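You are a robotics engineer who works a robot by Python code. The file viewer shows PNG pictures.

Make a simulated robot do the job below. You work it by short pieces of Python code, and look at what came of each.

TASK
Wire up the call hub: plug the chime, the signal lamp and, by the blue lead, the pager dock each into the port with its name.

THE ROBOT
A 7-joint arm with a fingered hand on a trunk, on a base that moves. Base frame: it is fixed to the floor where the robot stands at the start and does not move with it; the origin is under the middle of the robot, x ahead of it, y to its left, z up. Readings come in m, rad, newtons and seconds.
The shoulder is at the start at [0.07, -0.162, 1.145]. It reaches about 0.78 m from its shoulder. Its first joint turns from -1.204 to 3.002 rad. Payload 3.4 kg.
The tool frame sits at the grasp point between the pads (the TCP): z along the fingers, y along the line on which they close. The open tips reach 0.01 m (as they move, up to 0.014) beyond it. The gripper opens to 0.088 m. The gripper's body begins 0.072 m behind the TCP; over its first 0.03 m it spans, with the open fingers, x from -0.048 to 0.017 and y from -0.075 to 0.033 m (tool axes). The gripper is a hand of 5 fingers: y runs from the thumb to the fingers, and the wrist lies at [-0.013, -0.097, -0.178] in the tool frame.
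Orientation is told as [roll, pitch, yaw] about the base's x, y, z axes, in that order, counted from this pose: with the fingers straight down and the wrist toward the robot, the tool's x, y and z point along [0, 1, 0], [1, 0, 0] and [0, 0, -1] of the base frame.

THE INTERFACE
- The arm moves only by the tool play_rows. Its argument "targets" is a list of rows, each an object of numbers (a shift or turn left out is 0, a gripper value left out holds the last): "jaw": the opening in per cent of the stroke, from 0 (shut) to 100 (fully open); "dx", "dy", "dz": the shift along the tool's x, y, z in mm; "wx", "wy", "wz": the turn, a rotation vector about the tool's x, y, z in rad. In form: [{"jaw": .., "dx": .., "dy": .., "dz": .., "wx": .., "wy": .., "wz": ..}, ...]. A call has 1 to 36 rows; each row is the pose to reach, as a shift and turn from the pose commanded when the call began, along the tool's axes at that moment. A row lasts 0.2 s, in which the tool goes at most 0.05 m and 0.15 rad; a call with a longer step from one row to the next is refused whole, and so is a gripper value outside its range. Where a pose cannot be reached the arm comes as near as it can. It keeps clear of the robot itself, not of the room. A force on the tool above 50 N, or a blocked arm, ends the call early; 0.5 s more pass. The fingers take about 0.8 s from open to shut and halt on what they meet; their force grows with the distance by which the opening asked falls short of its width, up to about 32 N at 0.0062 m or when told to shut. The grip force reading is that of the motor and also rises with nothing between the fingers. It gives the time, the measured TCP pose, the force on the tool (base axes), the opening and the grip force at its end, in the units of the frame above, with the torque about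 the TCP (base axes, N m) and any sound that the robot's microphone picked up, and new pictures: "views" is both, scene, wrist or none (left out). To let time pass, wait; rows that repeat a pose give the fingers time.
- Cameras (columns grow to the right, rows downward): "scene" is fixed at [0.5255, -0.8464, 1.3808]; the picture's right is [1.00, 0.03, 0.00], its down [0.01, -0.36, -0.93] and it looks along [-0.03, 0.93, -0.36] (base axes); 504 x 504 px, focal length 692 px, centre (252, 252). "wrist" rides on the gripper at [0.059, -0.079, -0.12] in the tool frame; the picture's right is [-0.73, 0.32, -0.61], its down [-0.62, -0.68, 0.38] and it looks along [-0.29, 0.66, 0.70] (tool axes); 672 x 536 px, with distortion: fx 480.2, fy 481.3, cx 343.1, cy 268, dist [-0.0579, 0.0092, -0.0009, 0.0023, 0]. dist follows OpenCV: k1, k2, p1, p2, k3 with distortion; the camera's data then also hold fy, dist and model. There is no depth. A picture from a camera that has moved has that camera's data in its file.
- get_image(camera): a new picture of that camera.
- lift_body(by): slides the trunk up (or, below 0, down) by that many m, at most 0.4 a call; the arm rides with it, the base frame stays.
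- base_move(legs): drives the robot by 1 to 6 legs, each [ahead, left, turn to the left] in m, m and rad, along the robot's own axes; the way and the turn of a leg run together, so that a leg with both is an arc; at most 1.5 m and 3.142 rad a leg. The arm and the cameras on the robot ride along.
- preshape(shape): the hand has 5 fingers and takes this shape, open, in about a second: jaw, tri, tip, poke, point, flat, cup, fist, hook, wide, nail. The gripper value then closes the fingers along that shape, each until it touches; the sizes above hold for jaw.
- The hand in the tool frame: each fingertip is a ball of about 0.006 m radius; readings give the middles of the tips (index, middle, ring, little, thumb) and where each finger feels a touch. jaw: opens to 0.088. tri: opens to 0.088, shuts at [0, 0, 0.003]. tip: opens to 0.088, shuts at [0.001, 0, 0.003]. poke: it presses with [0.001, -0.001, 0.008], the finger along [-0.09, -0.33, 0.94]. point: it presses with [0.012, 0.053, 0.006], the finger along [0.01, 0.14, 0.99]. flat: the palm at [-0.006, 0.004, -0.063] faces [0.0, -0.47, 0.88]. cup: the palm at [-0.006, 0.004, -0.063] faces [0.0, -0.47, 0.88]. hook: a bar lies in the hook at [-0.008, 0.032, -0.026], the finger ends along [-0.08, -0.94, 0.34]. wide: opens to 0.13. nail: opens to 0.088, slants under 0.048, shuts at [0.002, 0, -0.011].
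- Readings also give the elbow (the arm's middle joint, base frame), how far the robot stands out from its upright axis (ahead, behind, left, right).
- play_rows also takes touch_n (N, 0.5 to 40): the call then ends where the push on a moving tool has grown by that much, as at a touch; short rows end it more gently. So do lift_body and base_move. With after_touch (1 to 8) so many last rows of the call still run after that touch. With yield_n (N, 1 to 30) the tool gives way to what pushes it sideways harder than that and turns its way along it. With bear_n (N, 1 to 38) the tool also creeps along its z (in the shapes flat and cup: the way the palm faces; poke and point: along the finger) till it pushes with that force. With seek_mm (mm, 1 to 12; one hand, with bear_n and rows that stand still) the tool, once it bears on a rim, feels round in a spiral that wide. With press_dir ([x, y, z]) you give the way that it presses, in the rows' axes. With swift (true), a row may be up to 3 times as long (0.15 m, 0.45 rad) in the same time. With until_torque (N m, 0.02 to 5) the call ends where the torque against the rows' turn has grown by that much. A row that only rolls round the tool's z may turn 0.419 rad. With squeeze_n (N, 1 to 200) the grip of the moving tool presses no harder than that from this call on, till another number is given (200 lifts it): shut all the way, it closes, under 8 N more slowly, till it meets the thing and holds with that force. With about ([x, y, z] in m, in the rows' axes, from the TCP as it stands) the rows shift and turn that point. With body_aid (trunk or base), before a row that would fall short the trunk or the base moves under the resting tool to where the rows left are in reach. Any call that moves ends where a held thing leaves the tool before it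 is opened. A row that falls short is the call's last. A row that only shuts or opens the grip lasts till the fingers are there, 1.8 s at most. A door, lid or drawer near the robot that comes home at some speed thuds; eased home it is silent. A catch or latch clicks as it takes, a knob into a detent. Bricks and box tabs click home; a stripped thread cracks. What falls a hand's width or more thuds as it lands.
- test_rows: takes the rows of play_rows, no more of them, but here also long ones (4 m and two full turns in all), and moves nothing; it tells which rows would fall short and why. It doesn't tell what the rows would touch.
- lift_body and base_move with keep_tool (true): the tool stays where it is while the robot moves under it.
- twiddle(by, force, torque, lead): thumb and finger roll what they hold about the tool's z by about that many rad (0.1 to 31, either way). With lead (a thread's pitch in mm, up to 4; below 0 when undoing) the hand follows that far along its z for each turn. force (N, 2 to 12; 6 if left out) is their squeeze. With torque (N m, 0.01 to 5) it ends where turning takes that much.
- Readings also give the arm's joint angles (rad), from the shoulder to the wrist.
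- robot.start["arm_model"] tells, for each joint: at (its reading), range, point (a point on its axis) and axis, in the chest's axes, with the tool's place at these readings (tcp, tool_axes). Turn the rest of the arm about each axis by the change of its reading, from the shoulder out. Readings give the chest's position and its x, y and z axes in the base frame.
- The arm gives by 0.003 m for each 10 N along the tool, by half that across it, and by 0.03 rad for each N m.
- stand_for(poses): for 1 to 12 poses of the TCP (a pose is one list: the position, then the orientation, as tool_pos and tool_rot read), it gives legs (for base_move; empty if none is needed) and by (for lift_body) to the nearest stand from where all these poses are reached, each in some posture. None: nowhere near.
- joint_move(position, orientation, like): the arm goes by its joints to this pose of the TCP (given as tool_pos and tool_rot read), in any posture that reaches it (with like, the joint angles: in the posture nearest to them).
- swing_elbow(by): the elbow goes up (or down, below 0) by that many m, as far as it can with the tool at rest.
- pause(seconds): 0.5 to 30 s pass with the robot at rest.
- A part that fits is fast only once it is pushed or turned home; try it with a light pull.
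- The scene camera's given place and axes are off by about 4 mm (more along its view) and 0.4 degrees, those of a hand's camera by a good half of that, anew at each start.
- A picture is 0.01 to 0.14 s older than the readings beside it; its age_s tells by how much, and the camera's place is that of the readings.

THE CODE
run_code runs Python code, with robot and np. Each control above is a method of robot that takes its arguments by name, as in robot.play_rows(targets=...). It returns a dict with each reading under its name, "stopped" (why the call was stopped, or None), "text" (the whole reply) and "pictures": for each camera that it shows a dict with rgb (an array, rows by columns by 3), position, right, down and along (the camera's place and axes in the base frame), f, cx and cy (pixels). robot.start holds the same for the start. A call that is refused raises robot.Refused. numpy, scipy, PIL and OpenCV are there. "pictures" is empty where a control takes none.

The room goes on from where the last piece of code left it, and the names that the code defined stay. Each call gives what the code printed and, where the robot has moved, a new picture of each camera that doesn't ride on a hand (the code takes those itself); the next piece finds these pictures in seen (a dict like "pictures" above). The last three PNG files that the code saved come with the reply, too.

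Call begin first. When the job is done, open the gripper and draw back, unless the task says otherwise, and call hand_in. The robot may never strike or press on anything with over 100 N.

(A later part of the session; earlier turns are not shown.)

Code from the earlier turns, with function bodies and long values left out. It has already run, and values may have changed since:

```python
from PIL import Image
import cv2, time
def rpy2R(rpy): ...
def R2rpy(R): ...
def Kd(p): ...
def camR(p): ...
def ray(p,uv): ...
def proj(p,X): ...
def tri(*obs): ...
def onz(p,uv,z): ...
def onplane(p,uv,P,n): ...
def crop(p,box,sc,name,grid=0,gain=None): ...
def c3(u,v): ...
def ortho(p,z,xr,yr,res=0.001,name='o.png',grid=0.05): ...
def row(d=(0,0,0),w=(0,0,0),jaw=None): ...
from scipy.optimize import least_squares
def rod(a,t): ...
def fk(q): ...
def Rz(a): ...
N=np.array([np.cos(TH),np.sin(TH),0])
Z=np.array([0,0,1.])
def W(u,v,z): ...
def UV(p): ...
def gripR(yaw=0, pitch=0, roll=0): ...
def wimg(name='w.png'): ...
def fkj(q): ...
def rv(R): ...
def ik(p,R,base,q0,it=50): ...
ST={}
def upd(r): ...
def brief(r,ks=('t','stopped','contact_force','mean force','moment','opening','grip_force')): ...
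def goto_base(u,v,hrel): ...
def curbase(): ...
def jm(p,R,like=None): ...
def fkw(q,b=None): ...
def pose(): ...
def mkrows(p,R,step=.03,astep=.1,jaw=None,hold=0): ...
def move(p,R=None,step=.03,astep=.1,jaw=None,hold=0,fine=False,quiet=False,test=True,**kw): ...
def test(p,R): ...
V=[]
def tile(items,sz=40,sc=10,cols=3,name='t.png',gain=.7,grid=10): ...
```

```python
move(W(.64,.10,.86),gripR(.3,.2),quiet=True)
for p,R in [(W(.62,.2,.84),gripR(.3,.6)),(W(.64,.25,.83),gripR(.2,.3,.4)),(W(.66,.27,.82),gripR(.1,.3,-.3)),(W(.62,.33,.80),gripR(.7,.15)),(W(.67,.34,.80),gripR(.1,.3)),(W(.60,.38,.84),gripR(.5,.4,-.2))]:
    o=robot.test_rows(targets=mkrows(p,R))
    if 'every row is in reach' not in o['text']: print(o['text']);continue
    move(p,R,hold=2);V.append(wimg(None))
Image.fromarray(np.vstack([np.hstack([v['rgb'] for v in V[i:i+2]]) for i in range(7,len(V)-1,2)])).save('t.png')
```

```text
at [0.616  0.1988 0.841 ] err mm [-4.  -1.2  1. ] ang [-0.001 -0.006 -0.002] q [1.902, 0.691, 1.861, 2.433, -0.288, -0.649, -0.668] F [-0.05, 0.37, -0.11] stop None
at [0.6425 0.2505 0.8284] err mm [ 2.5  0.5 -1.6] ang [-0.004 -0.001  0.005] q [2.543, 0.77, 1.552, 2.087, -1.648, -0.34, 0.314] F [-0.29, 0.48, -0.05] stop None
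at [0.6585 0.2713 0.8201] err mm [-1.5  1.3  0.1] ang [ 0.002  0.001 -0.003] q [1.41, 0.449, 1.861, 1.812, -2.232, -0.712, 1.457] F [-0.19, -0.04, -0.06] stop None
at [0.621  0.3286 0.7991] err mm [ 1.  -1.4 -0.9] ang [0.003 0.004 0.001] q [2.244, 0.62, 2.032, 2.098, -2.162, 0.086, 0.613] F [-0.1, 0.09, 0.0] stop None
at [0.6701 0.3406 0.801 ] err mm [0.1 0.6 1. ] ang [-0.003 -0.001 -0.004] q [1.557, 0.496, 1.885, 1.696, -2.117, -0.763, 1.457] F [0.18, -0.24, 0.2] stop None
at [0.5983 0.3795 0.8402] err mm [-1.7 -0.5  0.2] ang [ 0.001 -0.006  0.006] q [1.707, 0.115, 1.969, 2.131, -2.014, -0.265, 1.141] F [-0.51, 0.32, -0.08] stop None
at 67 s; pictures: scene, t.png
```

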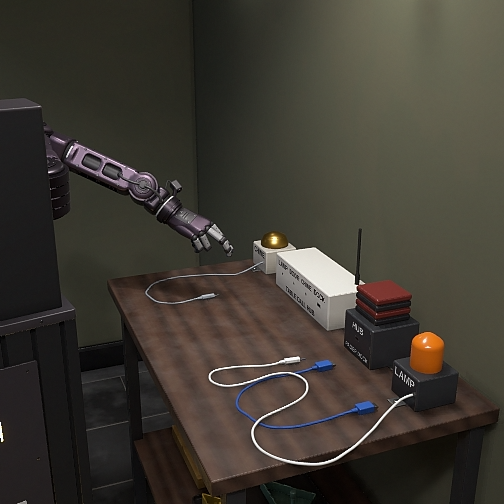

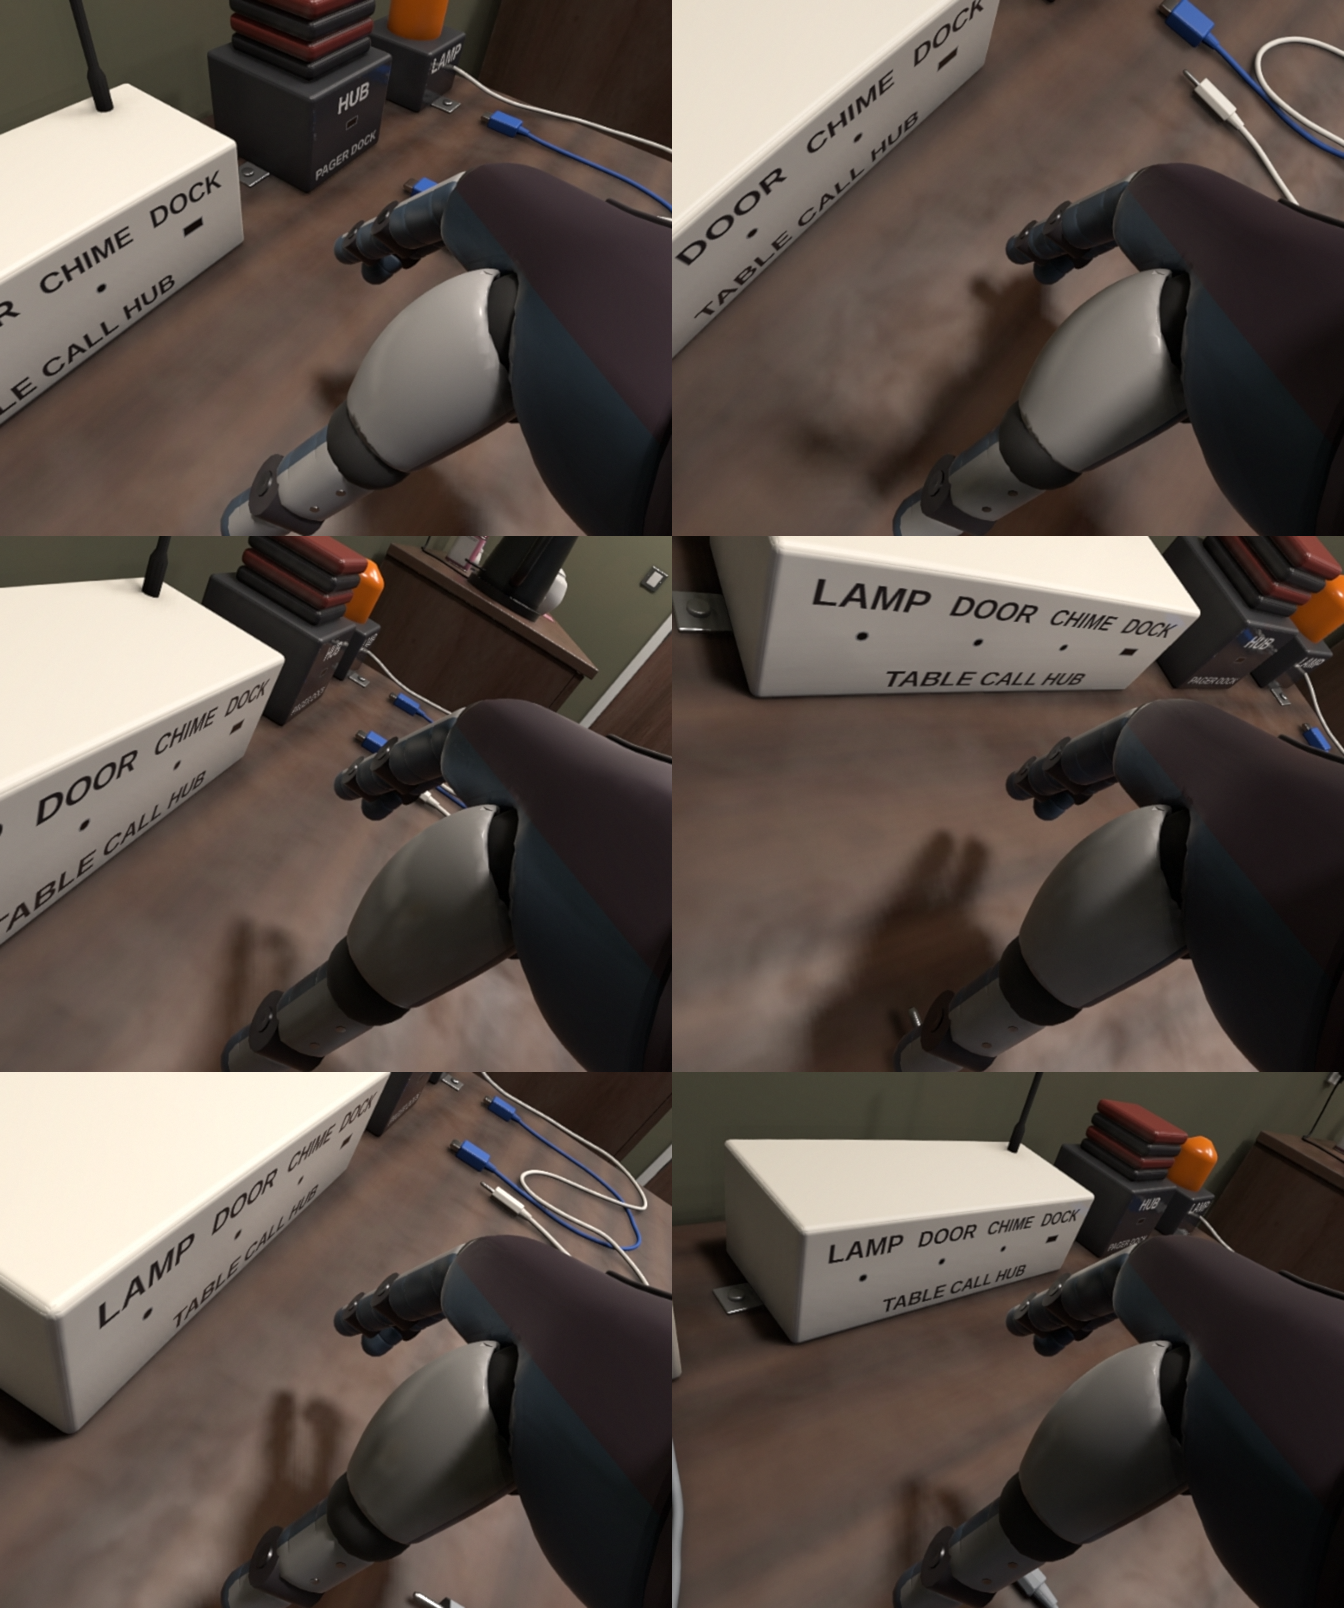

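```python
def blob(p,uv,rad=9):
    g=p['rgb'].astype(float).mean(2);u,v=uv
    for it in range(3):
        x0,y0=int(round(u))-rad,int(round(v))-rad
        w=g[max(y0,0):y0+2*rad+1,max(x0,0):x0+2*rad+1]
        bg=np.percentile(w,70);mn=w.min();m=(w<(bg+mn)/2).astype(np.uint8)
        n,lab,st,ce=cv2.connectedComponentsWithStats(m)
        k=1+np.argmin(np.linalg.norm(ce[1:]+[max(x0,0),max(y0,0)]-[u,v],axis=1))
        mm=cv2.dilate((lab==k).astype(np.uint8),np.ones((3,3)))*np.clip(bg-w,0,None)
        yy,xx=np.mgrid[:w.shape[0],:w.shape[1]]
        u,v=(mm*xx).sum()/mm.sum()+max(x0,0),(mm*yy).sum()/mm.sum()+max(y0,0)
    return np.array([u,v])
G={0:dict(CHIME=(76,82),DOCK=(136,45)),1:dict(LAMP=(50,136),DOOR=(184,137),CHIME=(291,138),DOCK=(378,139),PD=(536,144)),
2:dict(DOOR=(161,195),CHIME=(276,153),DOCK=(356,124)),3:dict(CHIME=(68,222),DOCK=(220,182),PD=(434,125)),4:dict(DOCK=(20,304),PD=(298.7,153)),5:dict(PD=(234.5,170.8)),
7:dict(CHIME=(101,288),DOCK=(193,227),PD=(352,123)),8:dict(DOOR=(80,233),CHIME=(186,138),DOCK=(275,58)),9:dict(DOOR=(84,289),CHIME=(177,229),DOCK=(237,191)),
10:dict(LAMP=(189,100),DOOR=(306,106),CHIME=(392,111),DOCK=(456,116)),11:dict(LAMP=(147,242),DOOR=(238,163),CHIME=(300,108),DOCK=(346,69)),12:dict(LAMP=(191,206),DOOR=(269,190),CHIME=(331,177),DOCK=(380,167))}
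OBS=[]
for i,d in G.items():
    for k,uv in d.items():
        if k=='PD': c=np.array(uv,float) if i in(4,5) else blob(V[i],uv,8)
        else: c=blob(V[i],uv,22 if (k=='DOCK' and i in (3,4)) else 14 if k=='DOCK' else 9)
        OBS.append((i,k,c))
names=['LAMP','DOOR','CHIME','DOCK','PD']
X0={k:tri(*[(V[i],c) for i,kk,c in OBS if kk==k]) for k in names}
for k in names: print(k,UV(X0[k][0]),X0[k][1])
def corr(p,x):
    R=camR(p);q=dict(p);q['position']=np.array(p['position'])+R@x[:3];R2=R@cv2.Rodrigues(np.array(x[3:6]))[0]
    q['right'],q['down'],q['along']=R2.T;return q
def res(x):
    X=dict(zip(names,x[6:].reshape(-1,3)))
    return np.r_[np.concatenate([(proj(corr(V[i],x),X[k])-c)/.5 for i,k,c in OBS]),x[:3]/.0025,x[3:6]/.005]
o=least_squares(res,np.r_[np.zeros(6),np.concatenate([X0[k][0] for k in names])],loss='soft_l1',x_scale=.001)
CAL=o.x[:6];PORT=dict(zip(names,o.x[6:].reshape(-1,3)))
print(CAL,np.sqrt(np.diag(np.linalg.inv(o.jac.T@o.jac))))
for k in names: print(k,UV(PORT[k]))
for (i,k,c),e in zip(OBS,o.fun[:-6].reshape(-1,2)*.5): print(i,k,e.round(1),end=' | ')
```

```text
LAMP [0.7489 0.3294 0.7805] [array([0.7, 0.3]), array([0. , 0.4]), array([0.1, 1.1]), array([-0.4, -1. ])]
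DOOR [0.7494 0.2686 0.7804] [array([ 1.2, -0.8]), array([ 0.3, -0.7]), array([ 0.7, -0.2]), array([2.2, 6.4]), array([-0.3, -0.8]), array([-1.2, -0.3]), array([-0.5, -1.7])]
CHIME [0.7485 0.2095 0.7815] [array([0.2, 0.2]), array([-0.1, -1.5]), array([ 0.4, -0.6]), array([ 5.7, -3.5]), array([0.7, 2.9]), array([-0.9,  1.5]), array([2. , 4.9]), array([-0.7, -1.1]), array([-0.6, -0.3]), array([-0.6, -2.1])]
DOCK [0.7483 0.1497 0.7814] [array([ 0.4, -0. ]), array([-0.3, -1.3]), array([ 0.5, -0.7]), array([ 3.6, -2.6]), array([2.5, 0.2]), array([0.6, 2.6]), array([-1.3,  1.5]), array([1.7, 3.7]), array([-1.1, -0.9]), array([-0.6, -0.3]), array([-0.7, -2. ])]
PD [ 0.7486 -0.0072  0.7797] [array([-0.4, -0.7]), array([ 0.5, -1.5]), array([ 1. , -0.8]), array([-0.8,  0.5]), array([0.8, 2.1])]
[ 0.0012  0.0009  0.0027  0.0023 -0.001  -0.0032] [0.0005 0.0005 0.0005 0.0016 0.0012 0.0013 0.0003 0.0003 0.0006 0.0003 0.0003 0.0005 0.0004 0.0003 0.0005 0.0004 0.0003 0.0006 0.0011 0.0011 0.0012]
LAMP [0.7476 0.328  0.7797]
DOOR [0.7476 0.268  0.78  ]
CHIME [0.7473 0.2086 0.7803]
DOCK [0.7474 0.1486 0.7799]
PD [ 0.7488 -0.0098  0.7771]
0 CHIME [ 0.  -0.4] | 0 DOCK [ 0.3 -0.5] | 1 LAMP [-0.3  0.3] | 1 DOOR [ 0.1 -0.1] | 1 CHIME [-0.2 -0.2] | 1 DOCK [0.  0.1] | 1 PD [0.1 1.3] | 2 DOOR [-0.6  0.2] | 2 CHIME [0.1 0.1] | 2 DOCK [ 0.4 -0. ] | 3 CHIME [ 3.  -2.7] | 3 DOCK [ 2.3 -2. ] | 3 PD [ 0.1 -0.6] | 4 DOCK [-0.5 -0. ] | 4 PD [ 0.2 -1.1] | 5 PD [-1.   0.1] | 7 CHIME [-0.1  3.3] | 7 DOCK [0.6 2.8] | 7 PD [1.7 2.8] | 8 DOOR [-0.1 -0.3] | 8 CHIME [-0.6  0.3] | 8 DOCK [-0.7  0.1] | 9 DOOR [0.9 7.4] | 9 CHIME [0.9 5.7] | 9 DOCK [0.8 4.4] | 10 LAMP [0.1 0.7] | 10 DOOR [0.  0.2] | 10 CHIME [-0.4  0.3] | 10 DOCK [-0.8  0.5] | 11 LAMP [-0.1 -0.4] | 11 DOOR [-0.2 -0.5] | 11 CHIME [-0.1 -0.2] | 11 DOCK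 [-0.4 -0.1] | 12 LAMP [ 0.  -0.6] | 12 DOOR [ 0.1 -0.9] | 12 CHIME [-0.1 -0.9] | 12 DOCK [-0.2 -0.7] |
at 67 s; pictures: none, as the robot has not moved
```

```python
OBS=[x for x in OBS if x[0] not in (3,7,9)]
def fit():
    global CAL,PORT
    o=least_squares(res,np.r_[np.zeros(6),np.concatenate([X0[k][0] for k in names])],loss='soft_l1',x_scale=.001)
    CAL=o.x[:6];PORT=dict(zip(names,o.x[6:].reshape(-1,3)))
    print(CAL,np.sqrt(np.diag(np.linalg.inv(o.jac.T@o.jac)))[:6])
    for k in names: print(k,UV(PORT[k]))
    for (i,k,c),e in zip(OBS,o.fun[:-6].reshape(-1,2)*.5): print(i,k,e.round(1),end=' | ')
    print()
fit()
def snap(name='w.png',wait=.6):
    r=upd(robot.pause(seconds=wait));p=wimg(name);p['tp'],p['tR']=pose();p['tips']=np.array(r['fingertips']);return p
def C(p): return corr(p,CAL)
move(W(.56,.40,.82),gripR(0,.15),hold=1);A1=snap('w1.png')
move(W(.53,.37,.80),gripR(.3,.15),hold=1);A2=snap('w2.png')
```

```text
[ 0.      0.0015  0.0033  0.0043 -0.0002 -0.0013] [0.0004 0.0004 0.0004 0.0013 0.0012 0.0011]
LAMP [0.7482 0.3284 0.7791]
DOOR [0.7479 0.2685 0.7793]
CHIME [0.7478 0.2087 0.7795]
DOCK [0.7478 0.1488 0.7793]
PD [ 0.7492 -0.0097  0.7763]
0 CHIME [-0.2  0.2] | 0 DOCK [0.1 0.1] | 1 LAMP [-0.1  0.2] | 1 DOOR [ 0.2 -0.1] | 1 CHIME [ 0.2 -0.1] | 1 DOCK [ 0.4 -0. ] | 1 PD [0.  1.4] | 2 DOOR [-0.5  0.2] | 2 CHIME [ 0.4 -0.1] | 2 DOCK [ 0.8 -0.2] | 4 DOCK [-0.1  0.1] | 4 PD [ 0.4 -0.9] | 5 PD [-0.4  0.1] | 8 DOOR [0.3 0. ] | 8 CHIME [0.1 0.1] | 8 DOCK [-0.1 -0. ] | 10 LAMP [0.1 0. ] | 10 DOOR [ 0.  -0.1] | 10 CHIME [-0.4  0.1] | 10 DOCK [-0.6  0.3] | 11 LAMP [-0.1 -0.1] | 11 DOOR [-0. -0.] | 11 CHIME [-0.1  0.1] | 11 DOCK [-0.3  0.1] | 12 LAMP [-0.  -0.1] | 12 DOOR [ 0.1 -0.3] | 12 CHIME [-0.  -0.4] | 12 DOCK [-0.1 -0.3] | 
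at [0.5607 0.4006 0.8194] err mm [ 0.7  0.6 -0.6] ang [-0.003  0.003 -0.005] q [1.649, 0.202, 1.819, 1.826, -2.257, -1.075, 1.621] F [-0.1, 1.1, 0.3] stop None
at [0.5289 0.3696 0.801 ] err mm [-1.1 -0.4  1. ] ang [-0.003  0.005 -0.003] q [1.728, 0.117, 1.97, 2.138, -2.072, -0.653, 1.218] F [-0.1, -1.0, -0.2] stop None
at 72 s; pictures: scene, w1.png, w2.png
```

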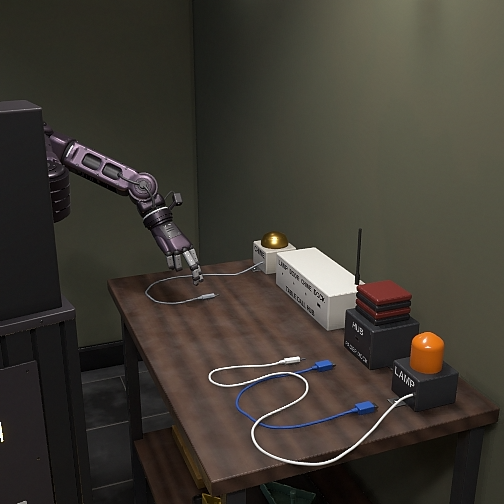

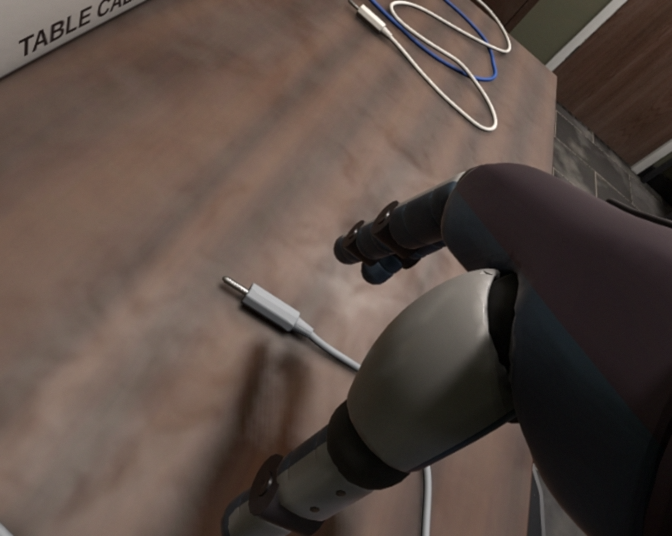

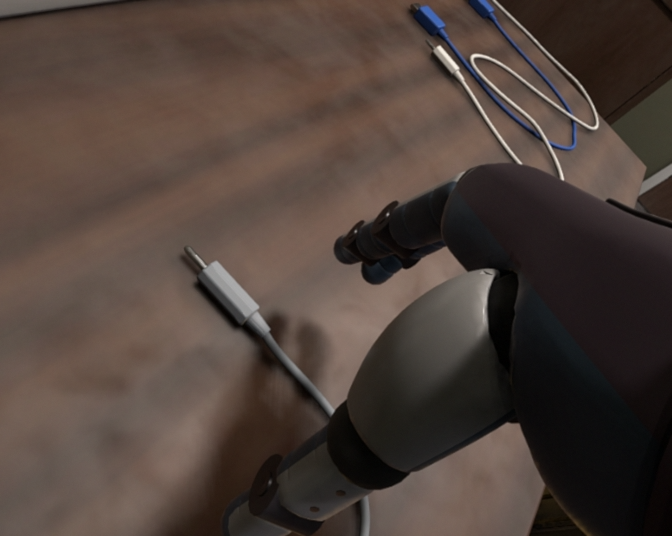

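```python
crop(A1,(210,262,330,352),9,'t1.png',10,.7)
crop(A2,(170,235,290,345),9,'t2.png',10,.7)
```

```text
at 72 s; pictures: t1.png, t2.png
```

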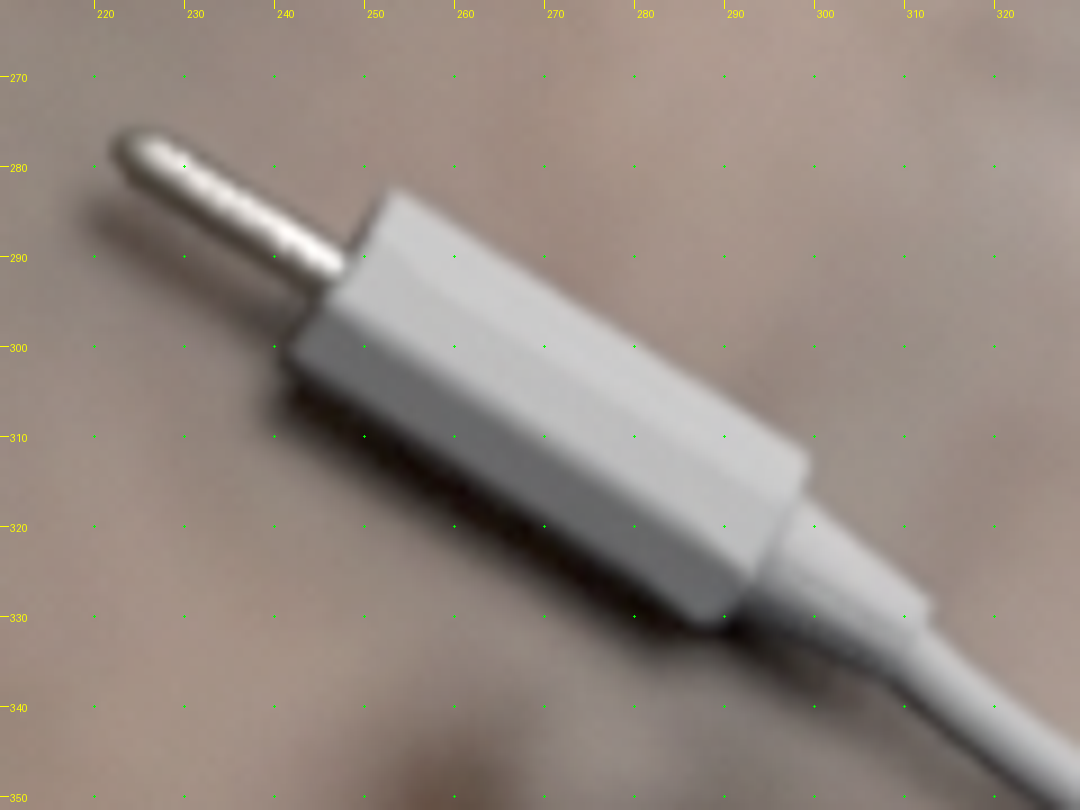

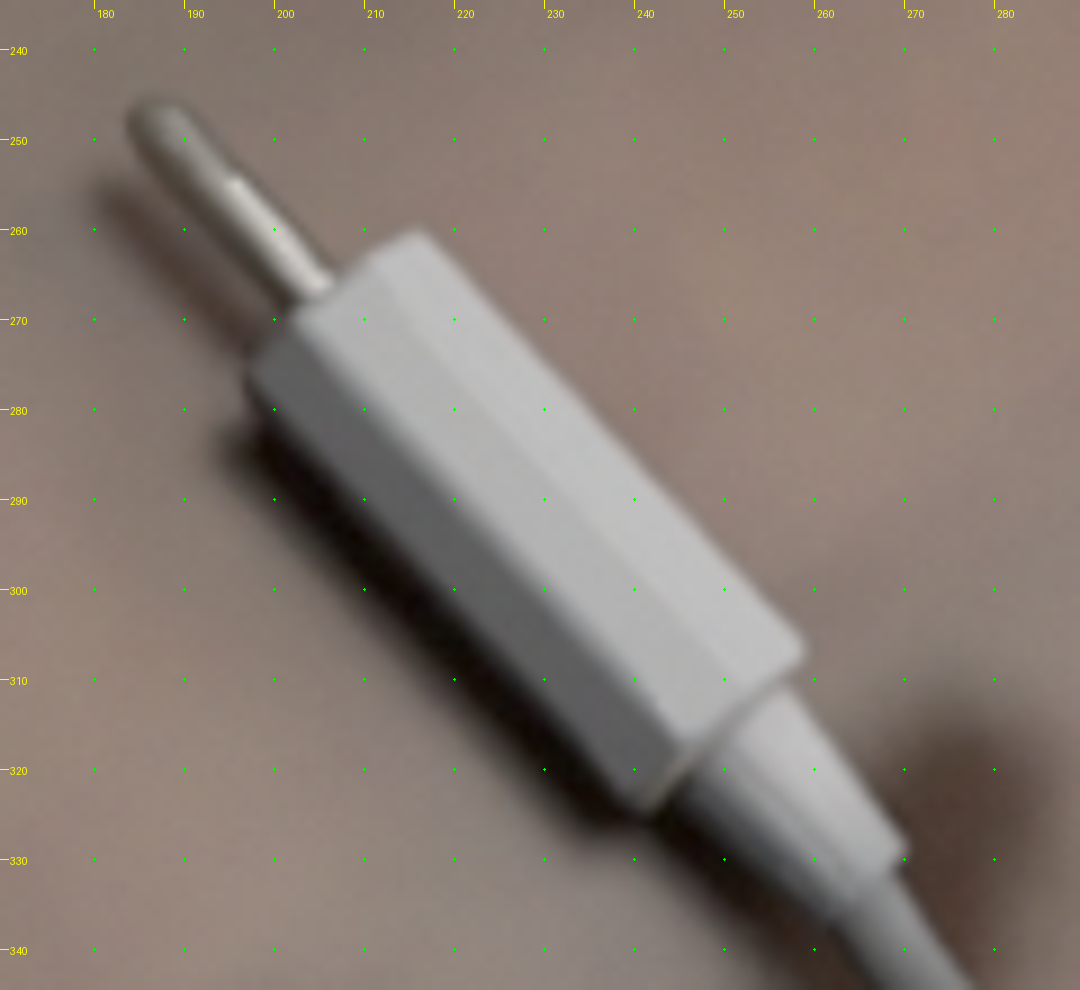

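```python
P={}
for k,(a,b,c) in dict(tip=((222.3,277.3),(184.8,246.6),(138.2,422.3)),front=((247.6,292),(206.4,268.5),(163,436.5)),rear=((293.8,321.7),(249.6,315.8),(209.7,461.5)),boot=((310.5,332.7),(266,333.3),(228,470.5))).items():
    X,e=tri((C(A1),a),(C(A2),b),(C(V[0]),c));P[k]=X;print(k,UV(X),e)
d=P['tip']-P['boot'];print(np.arctan2(UV(d)[1],UV(d)[0]),np.linalg.norm(P['tip']-P['front']),np.linalg.norm(P['rear']-P['front']),np.linalg.norm(P['rear']-P['boot']))
dist=np.linalg.norm(P['rear']-A2['position']);print('width',np.hypot(258.8-240.5,306.5-325)*dist/480)
# table height from hub bottom corners
print(UV(tri((C(V[10]),(84,160)),(C(V[11]),(70,361)),(C(V[12]),(124,270)))[0]))
```

```text
tip [0.6042 0.347  0.7438] [array([-0.5, -0.8]), array([0.4, 0.4]), array([0.1, 0.5])]
front [0.5902 0.3478 0.7466] [array([-0.4, -0.8]), array([0.6, 0.5]), array([-0.2,  0.5])]
rear [0.5631 0.3469 0.7455] [array([-0.8, -0.7]), array([0.3, 0.2]), array([0.5, 0.7])]
boot [0.5527 0.3463 0.7448] [array([-0.5, -0.9]), array([0.5, 0.5]), array([0. , 0.6])]
0.012649465056153632 0.014327446316488442 0.027089581192979825 0.010434488540155636
width 0.011526208029409651
[0.7502 0.3662 0.7387]
at 72 s; pictures: none, as the robot has not moved
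```

```python
ZT=0.7395
PIT=0.08
Rg=gripR(0.012,PIT);g=W(.5901-.0155,.3473,ZT+.0095)
test(g,Rg)
move(g+Z*.03,Rg,jaw=35,hold=2)
move(g+Z*.010,Rg,step=.008,hold=2,fine=True)
B1=snap();print(ST['fingertips'],ST['opening'])
print([UV(B1['tp']+B1['tR']@t) for t in B1['tips']])
crop(B1,(220,250,420,450),5,'t.png',10,.7)
```

```text
every row is in reach
fingertips at the last pose, as now bent (base frame): [[0.417, 0.507, 0.746], [0.405, 0.499, 0.745], [0.365, 0.543, 0.793], [0.356, 0.54, 0.798], [0.37, 0.593, 0.748]]
at [0.5759 0.3499 0.7799] err mm [1.3 2.6 0.9] ang [-0.004 -0.002  0.006] q [1.595, 0.344, 1.92, 1.857, -2.164, -0.944, 1.449] F [0.04, -0.12, 0.07] stop None
at [0.5742 0.3469 0.7589] err mm [-0.4 -0.4 -0.1] ang [-0.005 -0.    -0.003] q [1.59, 0.367, 1.962, 1.845, -2.169, -0.911, 1.477] F [-0.1, 0.4, -1.3] stop None
[[0.0071, 0.0213, 0.0027], [-0.0068, 0.021, 0.0037], [-0.021, -0.0063, -0.0467], [-0.0307, -0.0067, -0.0519], [0.0002, -0.0219, 0.0027]] 0.0302
[array([0.5818, 0.3259, 0.7568]), array([0.568 , 0.326 , 0.7547]), array([0.5496, 0.3532, 0.8038]), array([0.5395, 0.3535, 0.8082]), array([0.5744, 0.369 , 0.7562])]
at 75 s; pictures: scene, w.png, t.png
```

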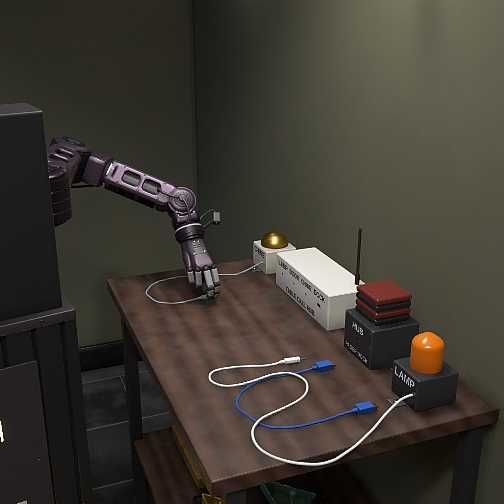

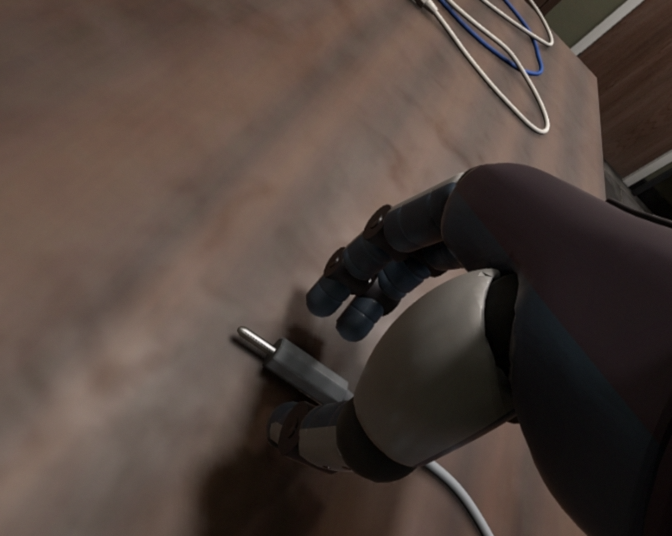

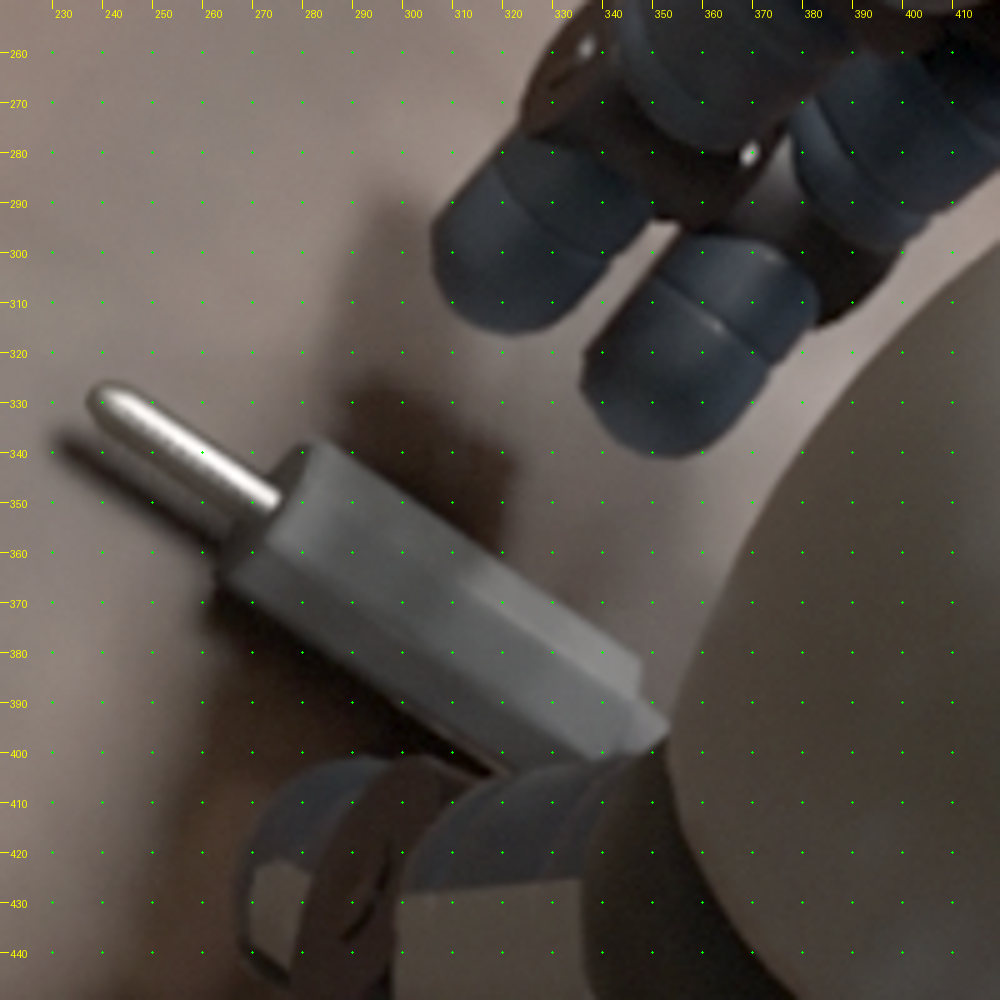

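```python
print(proj(C(B1),[B1['tp']+B1['tR']@t for t in B1['tips']]));print({k:proj(C(B1),X) for k,X in P.items()})
for k,(a,b,c,d) in dict(tip=((222.3,277.3),(184.8,246.6),(138.2,422.3),(237.8,328.3)),front=((247.6,292),(206.4,268.5),(163,436.5),(273,351))).items():
    X,e=tri((C(A1),a),(C(A2),b),(C(V[0]),c),(C(B1),d));print(k,UV(X),e)
r=move(g-Z*.004,Rg,step=.001,touch_n=2.0);print(r['text'])
```

```text
[[336.6886 303.0428]
 [363.7671 328.6744]
 [501.2072 384.5051]
 [542.6777 402.4433]
 [304.6261 427.073 ]]
{'tip': array([238.7804, 325.0626]), 'front': array([276.412 , 349.1735]), 'rear': array([340.273, 393.172]), 'boot': array([362.9411, 408.4438])}
tip [0.6041 0.3473 0.7438] [array([-0.6, -0.3]), array([0. , 0.9]), array([-0.1,  1.1]), array([ 0.8, -2.4])]
front [0.5903 0.3476 0.7455] [array([-1.1, -0.3]), array([0.1, 1.2]), array([-0.5,  0.5]), array([ 2. , -1.6])]
at [0.5756 0.3463 0.7508] err mm [ 1.  -1.   5.8] ang [-0.005 -0.    -0.003] q [1.567, 0.37, 1.979, 1.829, -2.155, -0.909, 1.48] F [-1.8, -0.7, 1.5] stop stopped in row 11: the force on the tool changed by as much as was asked; the commanded pose now lies on the row's line, as far along as the tool got
t: 77.9
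tool_pos: [0.3907, 0.5464, 0.7508]
tool_rot: [0.078, -0.005, -1.153]
contact_force: [-1.8, -0.7, 1.5]
moment: [-0.05, 0.03, 0.02]
opening: 0.0307
grip_force: 0.1
shape: tri
fingertips: [[0.0071, 0.0213, 0.0027], [-0.0068, 0.021, 0.0037], [-0.021, -0.0063, -0.0467], [-0.0307, -0.0067, -0.0519], [0.0002, -0.0219, 0.0027]]
touch: [-, [-0.0114, 0.0201, 0.0101], -, -, -]
joint angles: [1.567, 0.37, 1.979, 1.829, -2.155, -0.909, 1.48]
elbow: [0.0832, 0.6086, 1.0315]
joints allow a turn about the tool's z of: [2.094, -0.698]
trunk travel left (down, up): [-0.529, 0.411]
robot x, y, heading: [0.0286, 0.1561, 2.159]
stands out: [0.418, 0.261, 0.261, 0.601]
chest position: [0.0314, 0.1559, 1.0416]
chest axes: [[-0.5552, 0.8317, -0.0003], [-0.8317, -0.5552, 0.0016], [0.0012, 0.0012, 1.0]]
stopped in row 11: the force on the tool changed by as much as was asked; the commanded pose now lies on the row's line, as far along as the tool got
at 78 s; pictures: scene
```

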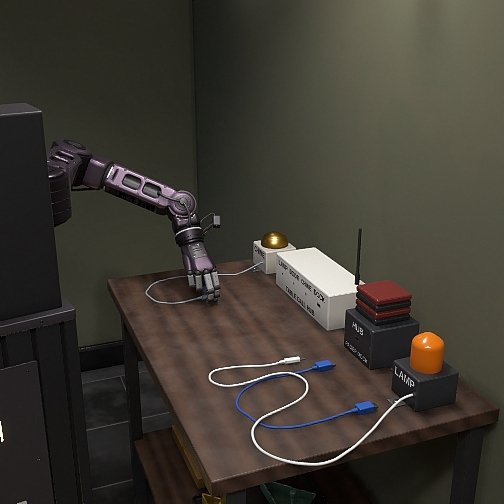

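```python
from PIL import ImageDraw
def over(p,box,sc,name,pts=(),balls=True,gain=.6,lines=()):
    im=crop(p,box,sc,None,10,gain);d=ImageDraw.Draw(im);q=C(p)
    f=lambda uv:((uv[0]-box[0]+.5)*sc,(uv[1]-box[1]+.5)*sc)
    if balls:
        for t in p['tips'][[0,1,4]]:
            X=p['tp']+p['tR']@t;x,y=f(proj(q,X));rr=.006/np.linalg.norm(X-q['position'])*480*sc
            d.ellipse([x-rr,y-rr,x+rr,y+rr],outline=(255,0,0))
    for X in pts:
        x,y=f(proj(q,X));d.line([x-5,y,x+5,y],fill=(0,255,255));d.line([x,y-5,x,y+5],fill=(0,255,255))
    for L in lines:
        d.line([f(u) for u in proj(q,np.array(L))],fill=(255,0,255))
    if name: im.save(name)
    return im
r=upd(robot.play_rows(targets=[row((0,0,-.5),jaw=24)]*3));brief(r);print(r['fingertips'])
B2=snap();over(B2,(220,260,420,460),5,'t.png',list(P.values()))
print([UV(onz(C(B2),uv,.7458)) for uv in [(320,320)]])
```

```text
uvz [0.5765 0.3462 0.7513] {'t': 79.1, 'stopped': None, 'contact_force': [0.3, 0.2, 0.6], 'mean force': [0.16, 0.3, 0.33], 'moment': [-0.02, -0.01, -0.01], 'opening': 0.0203, 'grip_force': 0.1}
[[0.0068, 0.0168, 0.0027], [-0.0072, 0.0155, 0.0027], [-0.021, -0.0063, -0.0467], [-0.0299, -0.0075, -0.0517], [-0.0004, -0.0184, 0.0029]]
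[array([0.5838, 0.3321, 0.7458])]
at 80 s; pictures: scene, w.png, t.png
```

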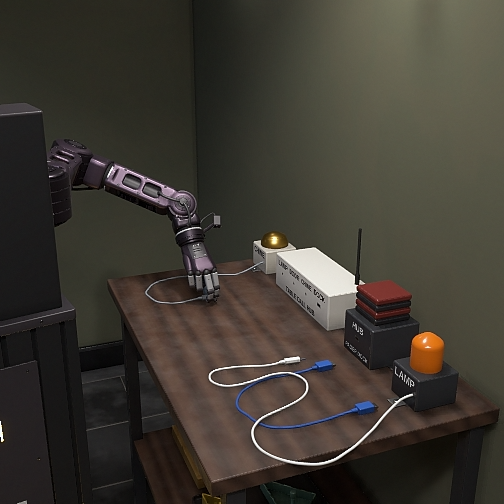

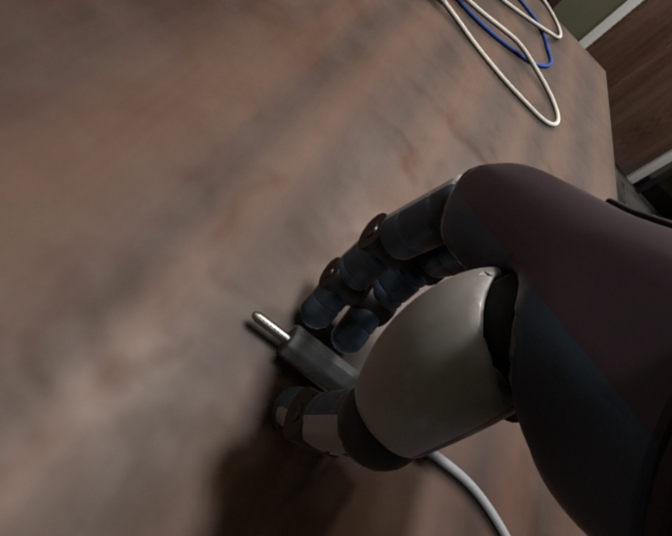

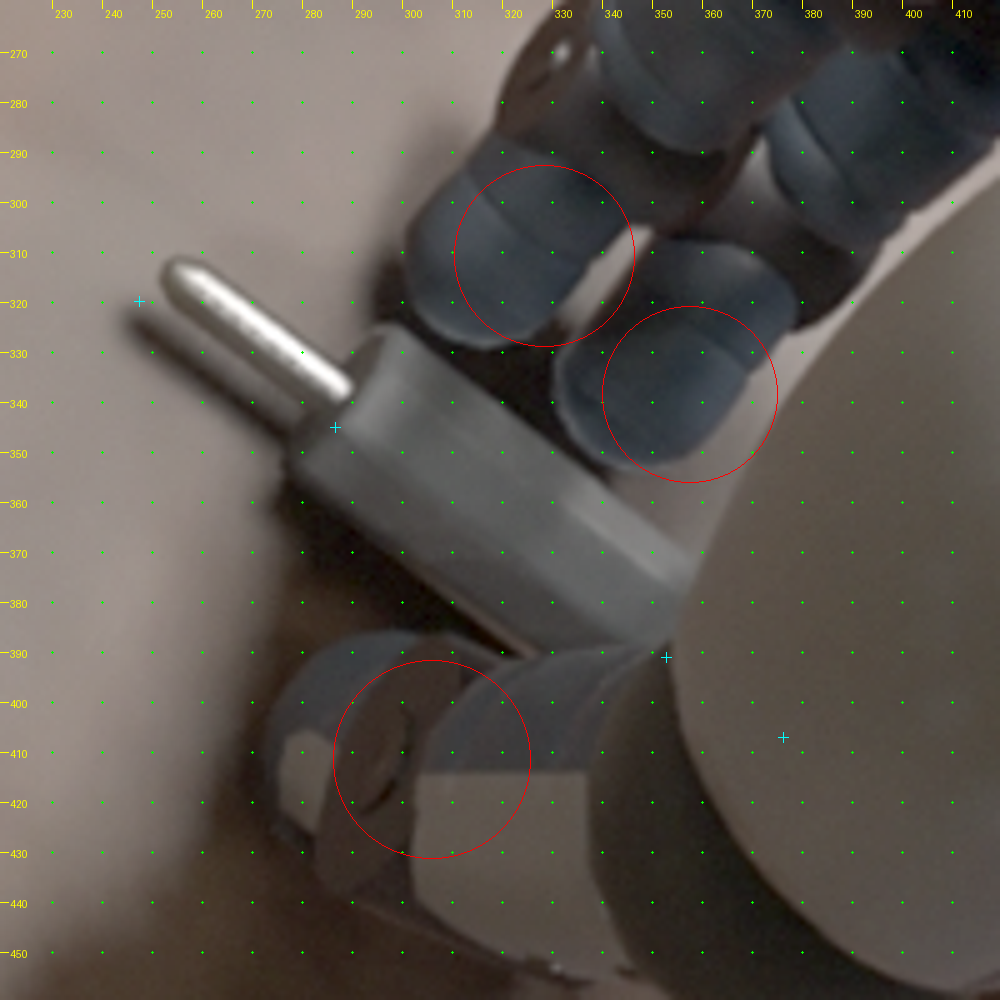

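```python
def rel(du=0,dv=0,dz=0,w=None,n=1,hold=1,jaw=None,**kw):
    _,R=pose();d=R.T@W(du,dv,dz);ww=R.T@W(*w) if w is not None else np.zeros(3)
    r=upd(robot.play_rows(targets=[row(d*(i+1)/n,ww*(i+1)/n,jaw) for i in range(n)]+[row(d,ww,jaw)]*hold,**kw));brief(r);return r
rel(du=-3.2,dz=-.2,n=2,hold=2)
r=upd(robot.play_rows(targets=[row(jaw=0)],squeeze_n=6));print(r['text'])
B3=snap();over(B3,(220,260,420,460),5,'t.png',list(P.values()))
```

```text
uvz [0.5715 0.3461 0.7507] {'t': 80.6, 'stopped': None, 'contact_force': [0.4, 0.3, 1.5], 'mean force': [0.47, 0.25, 1.72], 'moment': [-0.01, 0.05, 0.02], 'opening': 0.0206, 'grip_force': 0.1}
t: 81.8
tool_pos: [0.3871, 0.5449, 0.7503]
tool_rot: [0.078, 0.0, -1.155]
contact_force: [0.1, 0.5, 0.5]
mean force: [0.22, -0.49, 1.68]
moment: [-0.02, -0.04, 0.0]
opening: 0.0084
grip_force: 6.3
shape: tri
fingertips: [[0.0075, 0.0091, 0.0034], [-0.0077, 0.0088, 0.0033], [-0.0212, -0.0055, -0.0481], [-0.0299, -0.0072, -0.054], [-0.0004, -0.0105, 0.0029]]
touch: [[0.0061, 0.005, 0.0033], [-0.0083, 0.0052, 0.0038], -, -, [0.0, -0.0076, 0.0033]]
joint angles: [1.574, 0.361, 1.983, 1.847, -2.145, -0.899, 1.473]
elbow: [0.0803, 0.6116, 1.0319]
joints allow a turn about the tool's z of: [2.094, -0.698]
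trunk travel left (down, up): [-0.529, 0.411]
robot x, y, heading: [0.0286, 0.1562, 2.159]
stands out: [0.419, 0.261, 0.261, 0.598]
chest position: [0.0317, 0.1562, 1.0416]
chest axes: [[-0.5552, 0.8317, -0.0005], [-0.8317, -0.5552, 0.002], [0.0014, 0.0015, 1.0]]
at 82 s; pictures: scene, w.png, t.png
```

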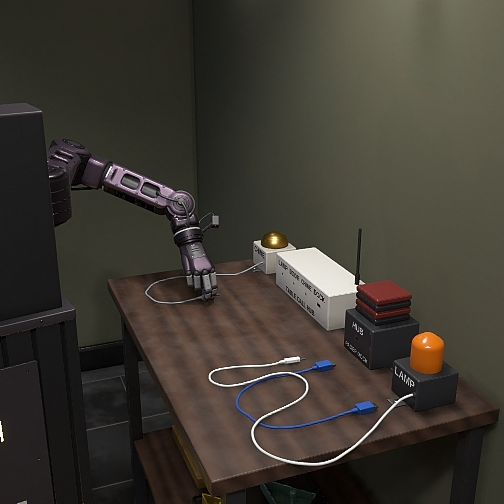

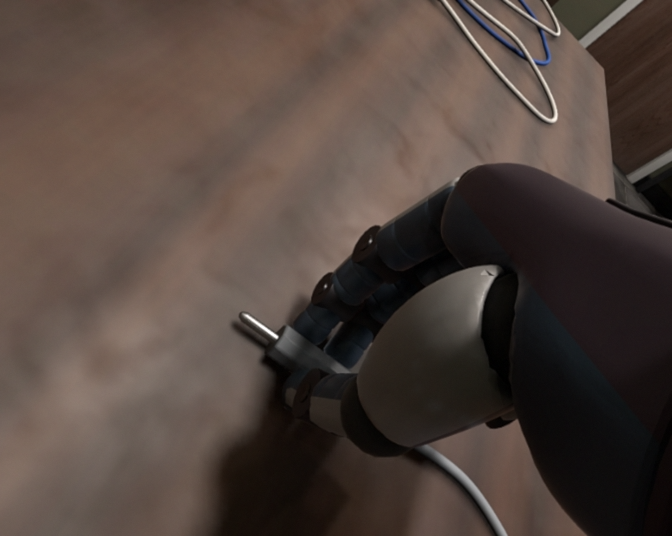

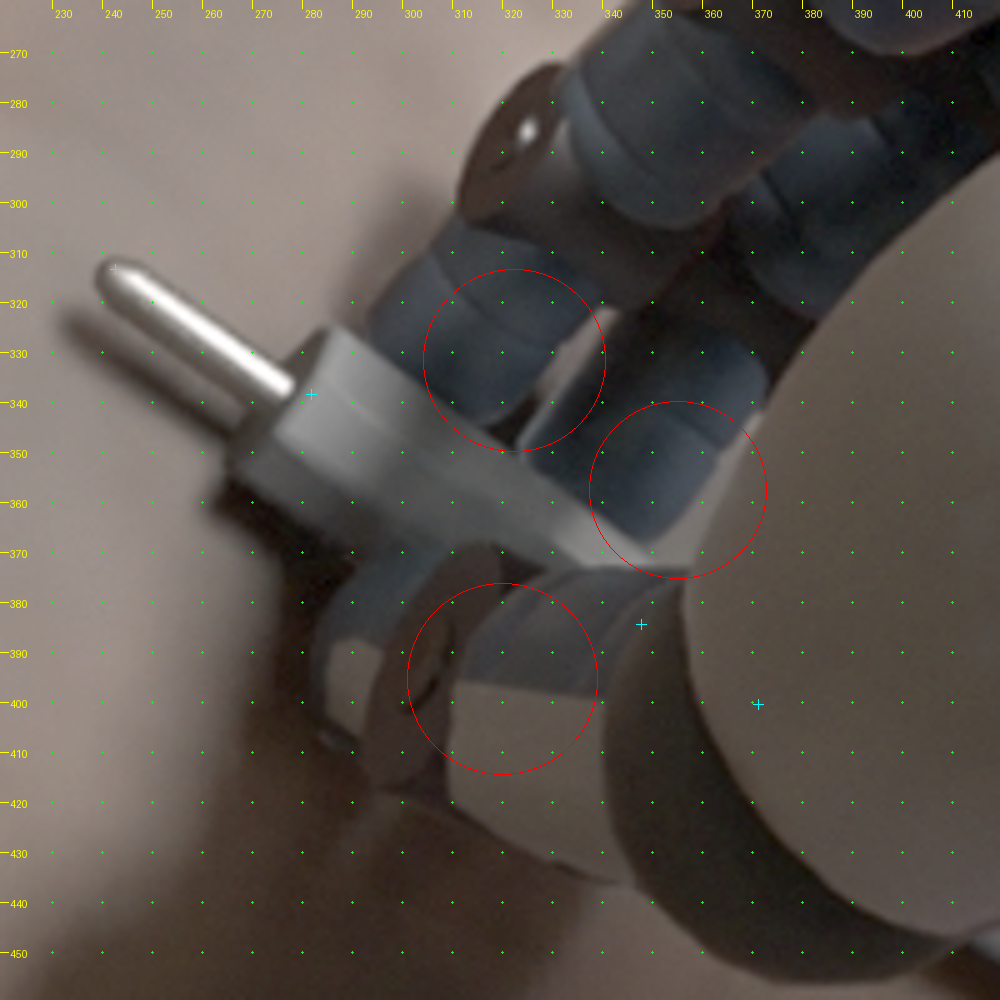

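```python
r=upd(robot.play_rows(targets=[row(jaw=0)]*3,squeeze_n=18));brief(r);print(r['fingertips'],r.get('touch'))
B4=snap(None)
rel(dz=24,n=6,hold=1)
B5=snap();print(ST['text'])
Image.fromarray(np.hstack([np.array(over(b,(220,280,360,420),5,None,balls=False)) for b in (B4,B5)])).save('t.png')
```

```text
uvz [0.5714 0.3463 0.7509] {'t': 83.2, 'stopped': None, 'contact_force': [0.1, 0.8, 2.6], 'mean force': [-0.01, 0.07, 1.67], 'moment': [-0.02, 0.04, 0.01], 'opening': 0.0053, 'grip_force': 17.8}
[[0.0077, 0.0074, 0.0029], [-0.0074, 0.0078, 0.0027], [-0.0215, -0.0036, -0.0548], [-0.0316, -0.0049, -0.0592], [-0.0003, -0.0094, 0.0021]] [[0.0069, 0.0052, 0.004], [-0.0071, 0.0049, 0.0039], None, None, [0.0003, -0.0061, 0.0043]]
uvz [0.573  0.3471 0.7738] {'t': 85.3, 'stopped': None, 'contact_force': [-0.1, 0.4, 0.8], 'moment': [0.02, -0.01, -0.04], 'opening': 0.0053, 'grip_force': 18.6}
t: 85.9
tool_pos: [0.388, 0.5461, 0.7736]
tool_rot: [0.078, 0.0, -1.155]
contact_force: [0.4, 0.8, -0.2]
mean force: [-0.09, -0.07, -0.39]
moment: [0.02, 0.03, -0.02]
opening: 0.0053
grip_force: 17.6
shape: tri
fingertips: [[0.0074, 0.0082, 0.0036], [-0.0089, 0.0077, 0.0036], [-0.0215, -0.0036, -0.0548], [-0.0316, -0.0049, -0.0592], [-0.0012, -0.0083, 0.0023]]
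touch: [[0.0071, 0.0053, 0.0039], [-0.0088, 0.0054, 0.0044], -, -, [-0.0012, -0.0063, 0.0028]]
joint angles: [1.611, 0.349, 1.918, 1.871, -2.169, -0.934, 1.447]
elbow: [0.0773, 0.6104, 1.044]
trunk travel left (down, up): [-0.529, 0.411]
robot x, y, heading: [0.0286, 0.1561, 2.159]
stands out: [0.421, 0.261, 0.261, 0.599]
chest position: [0.0317, 0.1563, 1.0416]
chest axes: [[-0.5552, 0.8317, -0.0005], [-0.8317, -0.5552, 0.0021], [0.0015, 0.0016, 1.0]]
at 86 s; pictures: scene, w.png, t.png
```

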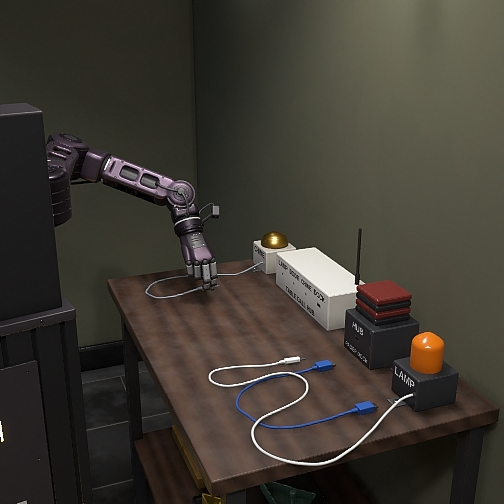

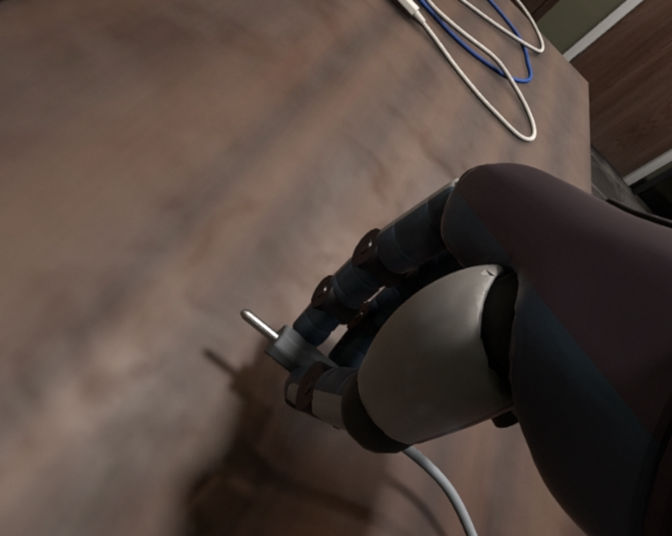

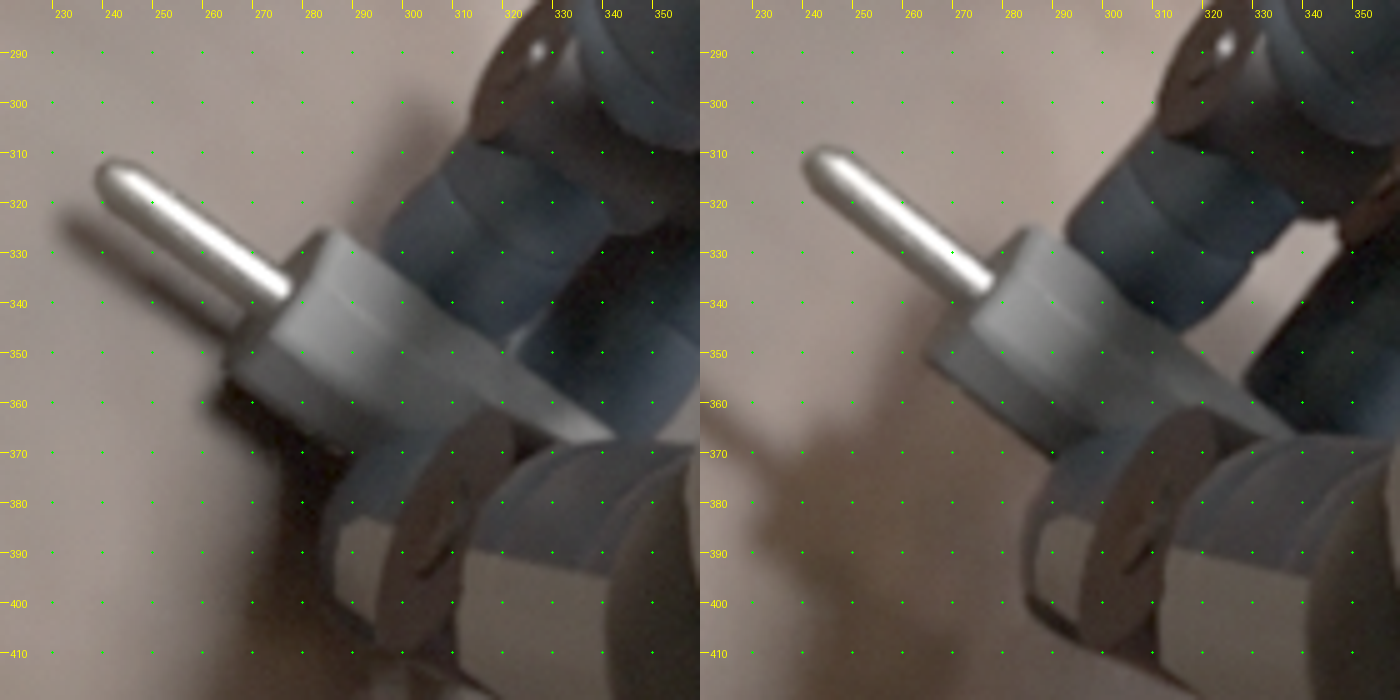

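```python
def totool(p,X): return p['tR'].T@(X-p['tp'])
tipT=totool(B4,onz(C(B4),(239.6,312.6),.7453));frT=totool(B4,onz(C(B4),(275.7,339),.7453));print(tipT,frT,np.linalg.norm(tipT-frT),UV(B4['tR']@(tipT-frT)))
Ri=gripR(0.0,PIT)
def tcp_for(X,R,t): return X-R@t
move(W(.60,.27,.80),Ri,step=.015)
move(tcp_for(PORT['CHIME']-N*.015,Ri,tipT),Ri,step=.012,hold=2,fine=True)
D1=snap();over(D1,(170,250,370,420),6,'t.png',[PORT['CHIME'],D1['tp']+D1['tR']@tipT],balls=False)
```

```text
[ 0.0323 -0.0014  0.0081] [ 0.0185 -0.0017  0.0071] 0.01389484570151885 [ 0.0139 -0.0002 -0.    ]
at [0.6006 0.2684 0.801 ] err mm [ 0.6 -1.6  1. ] ang [0.001 0.003 0.009] q [1.702, 0.538, 1.841, 1.958, -2.14, -0.792, 1.187] F [-0.1, 0.5, -0.7] stop None
at [0.6996 0.2085 0.7868] err mm [-0.2  1.2  1.8] ang [-0.001 -0.    -0.004] q [1.6, 0.902, 1.854, 1.548, -2.187, -0.86, 1.21] F [-0.1, 0.9, -0.5] stop None
at 92 s; pictures: scene, w.png, t.png
```

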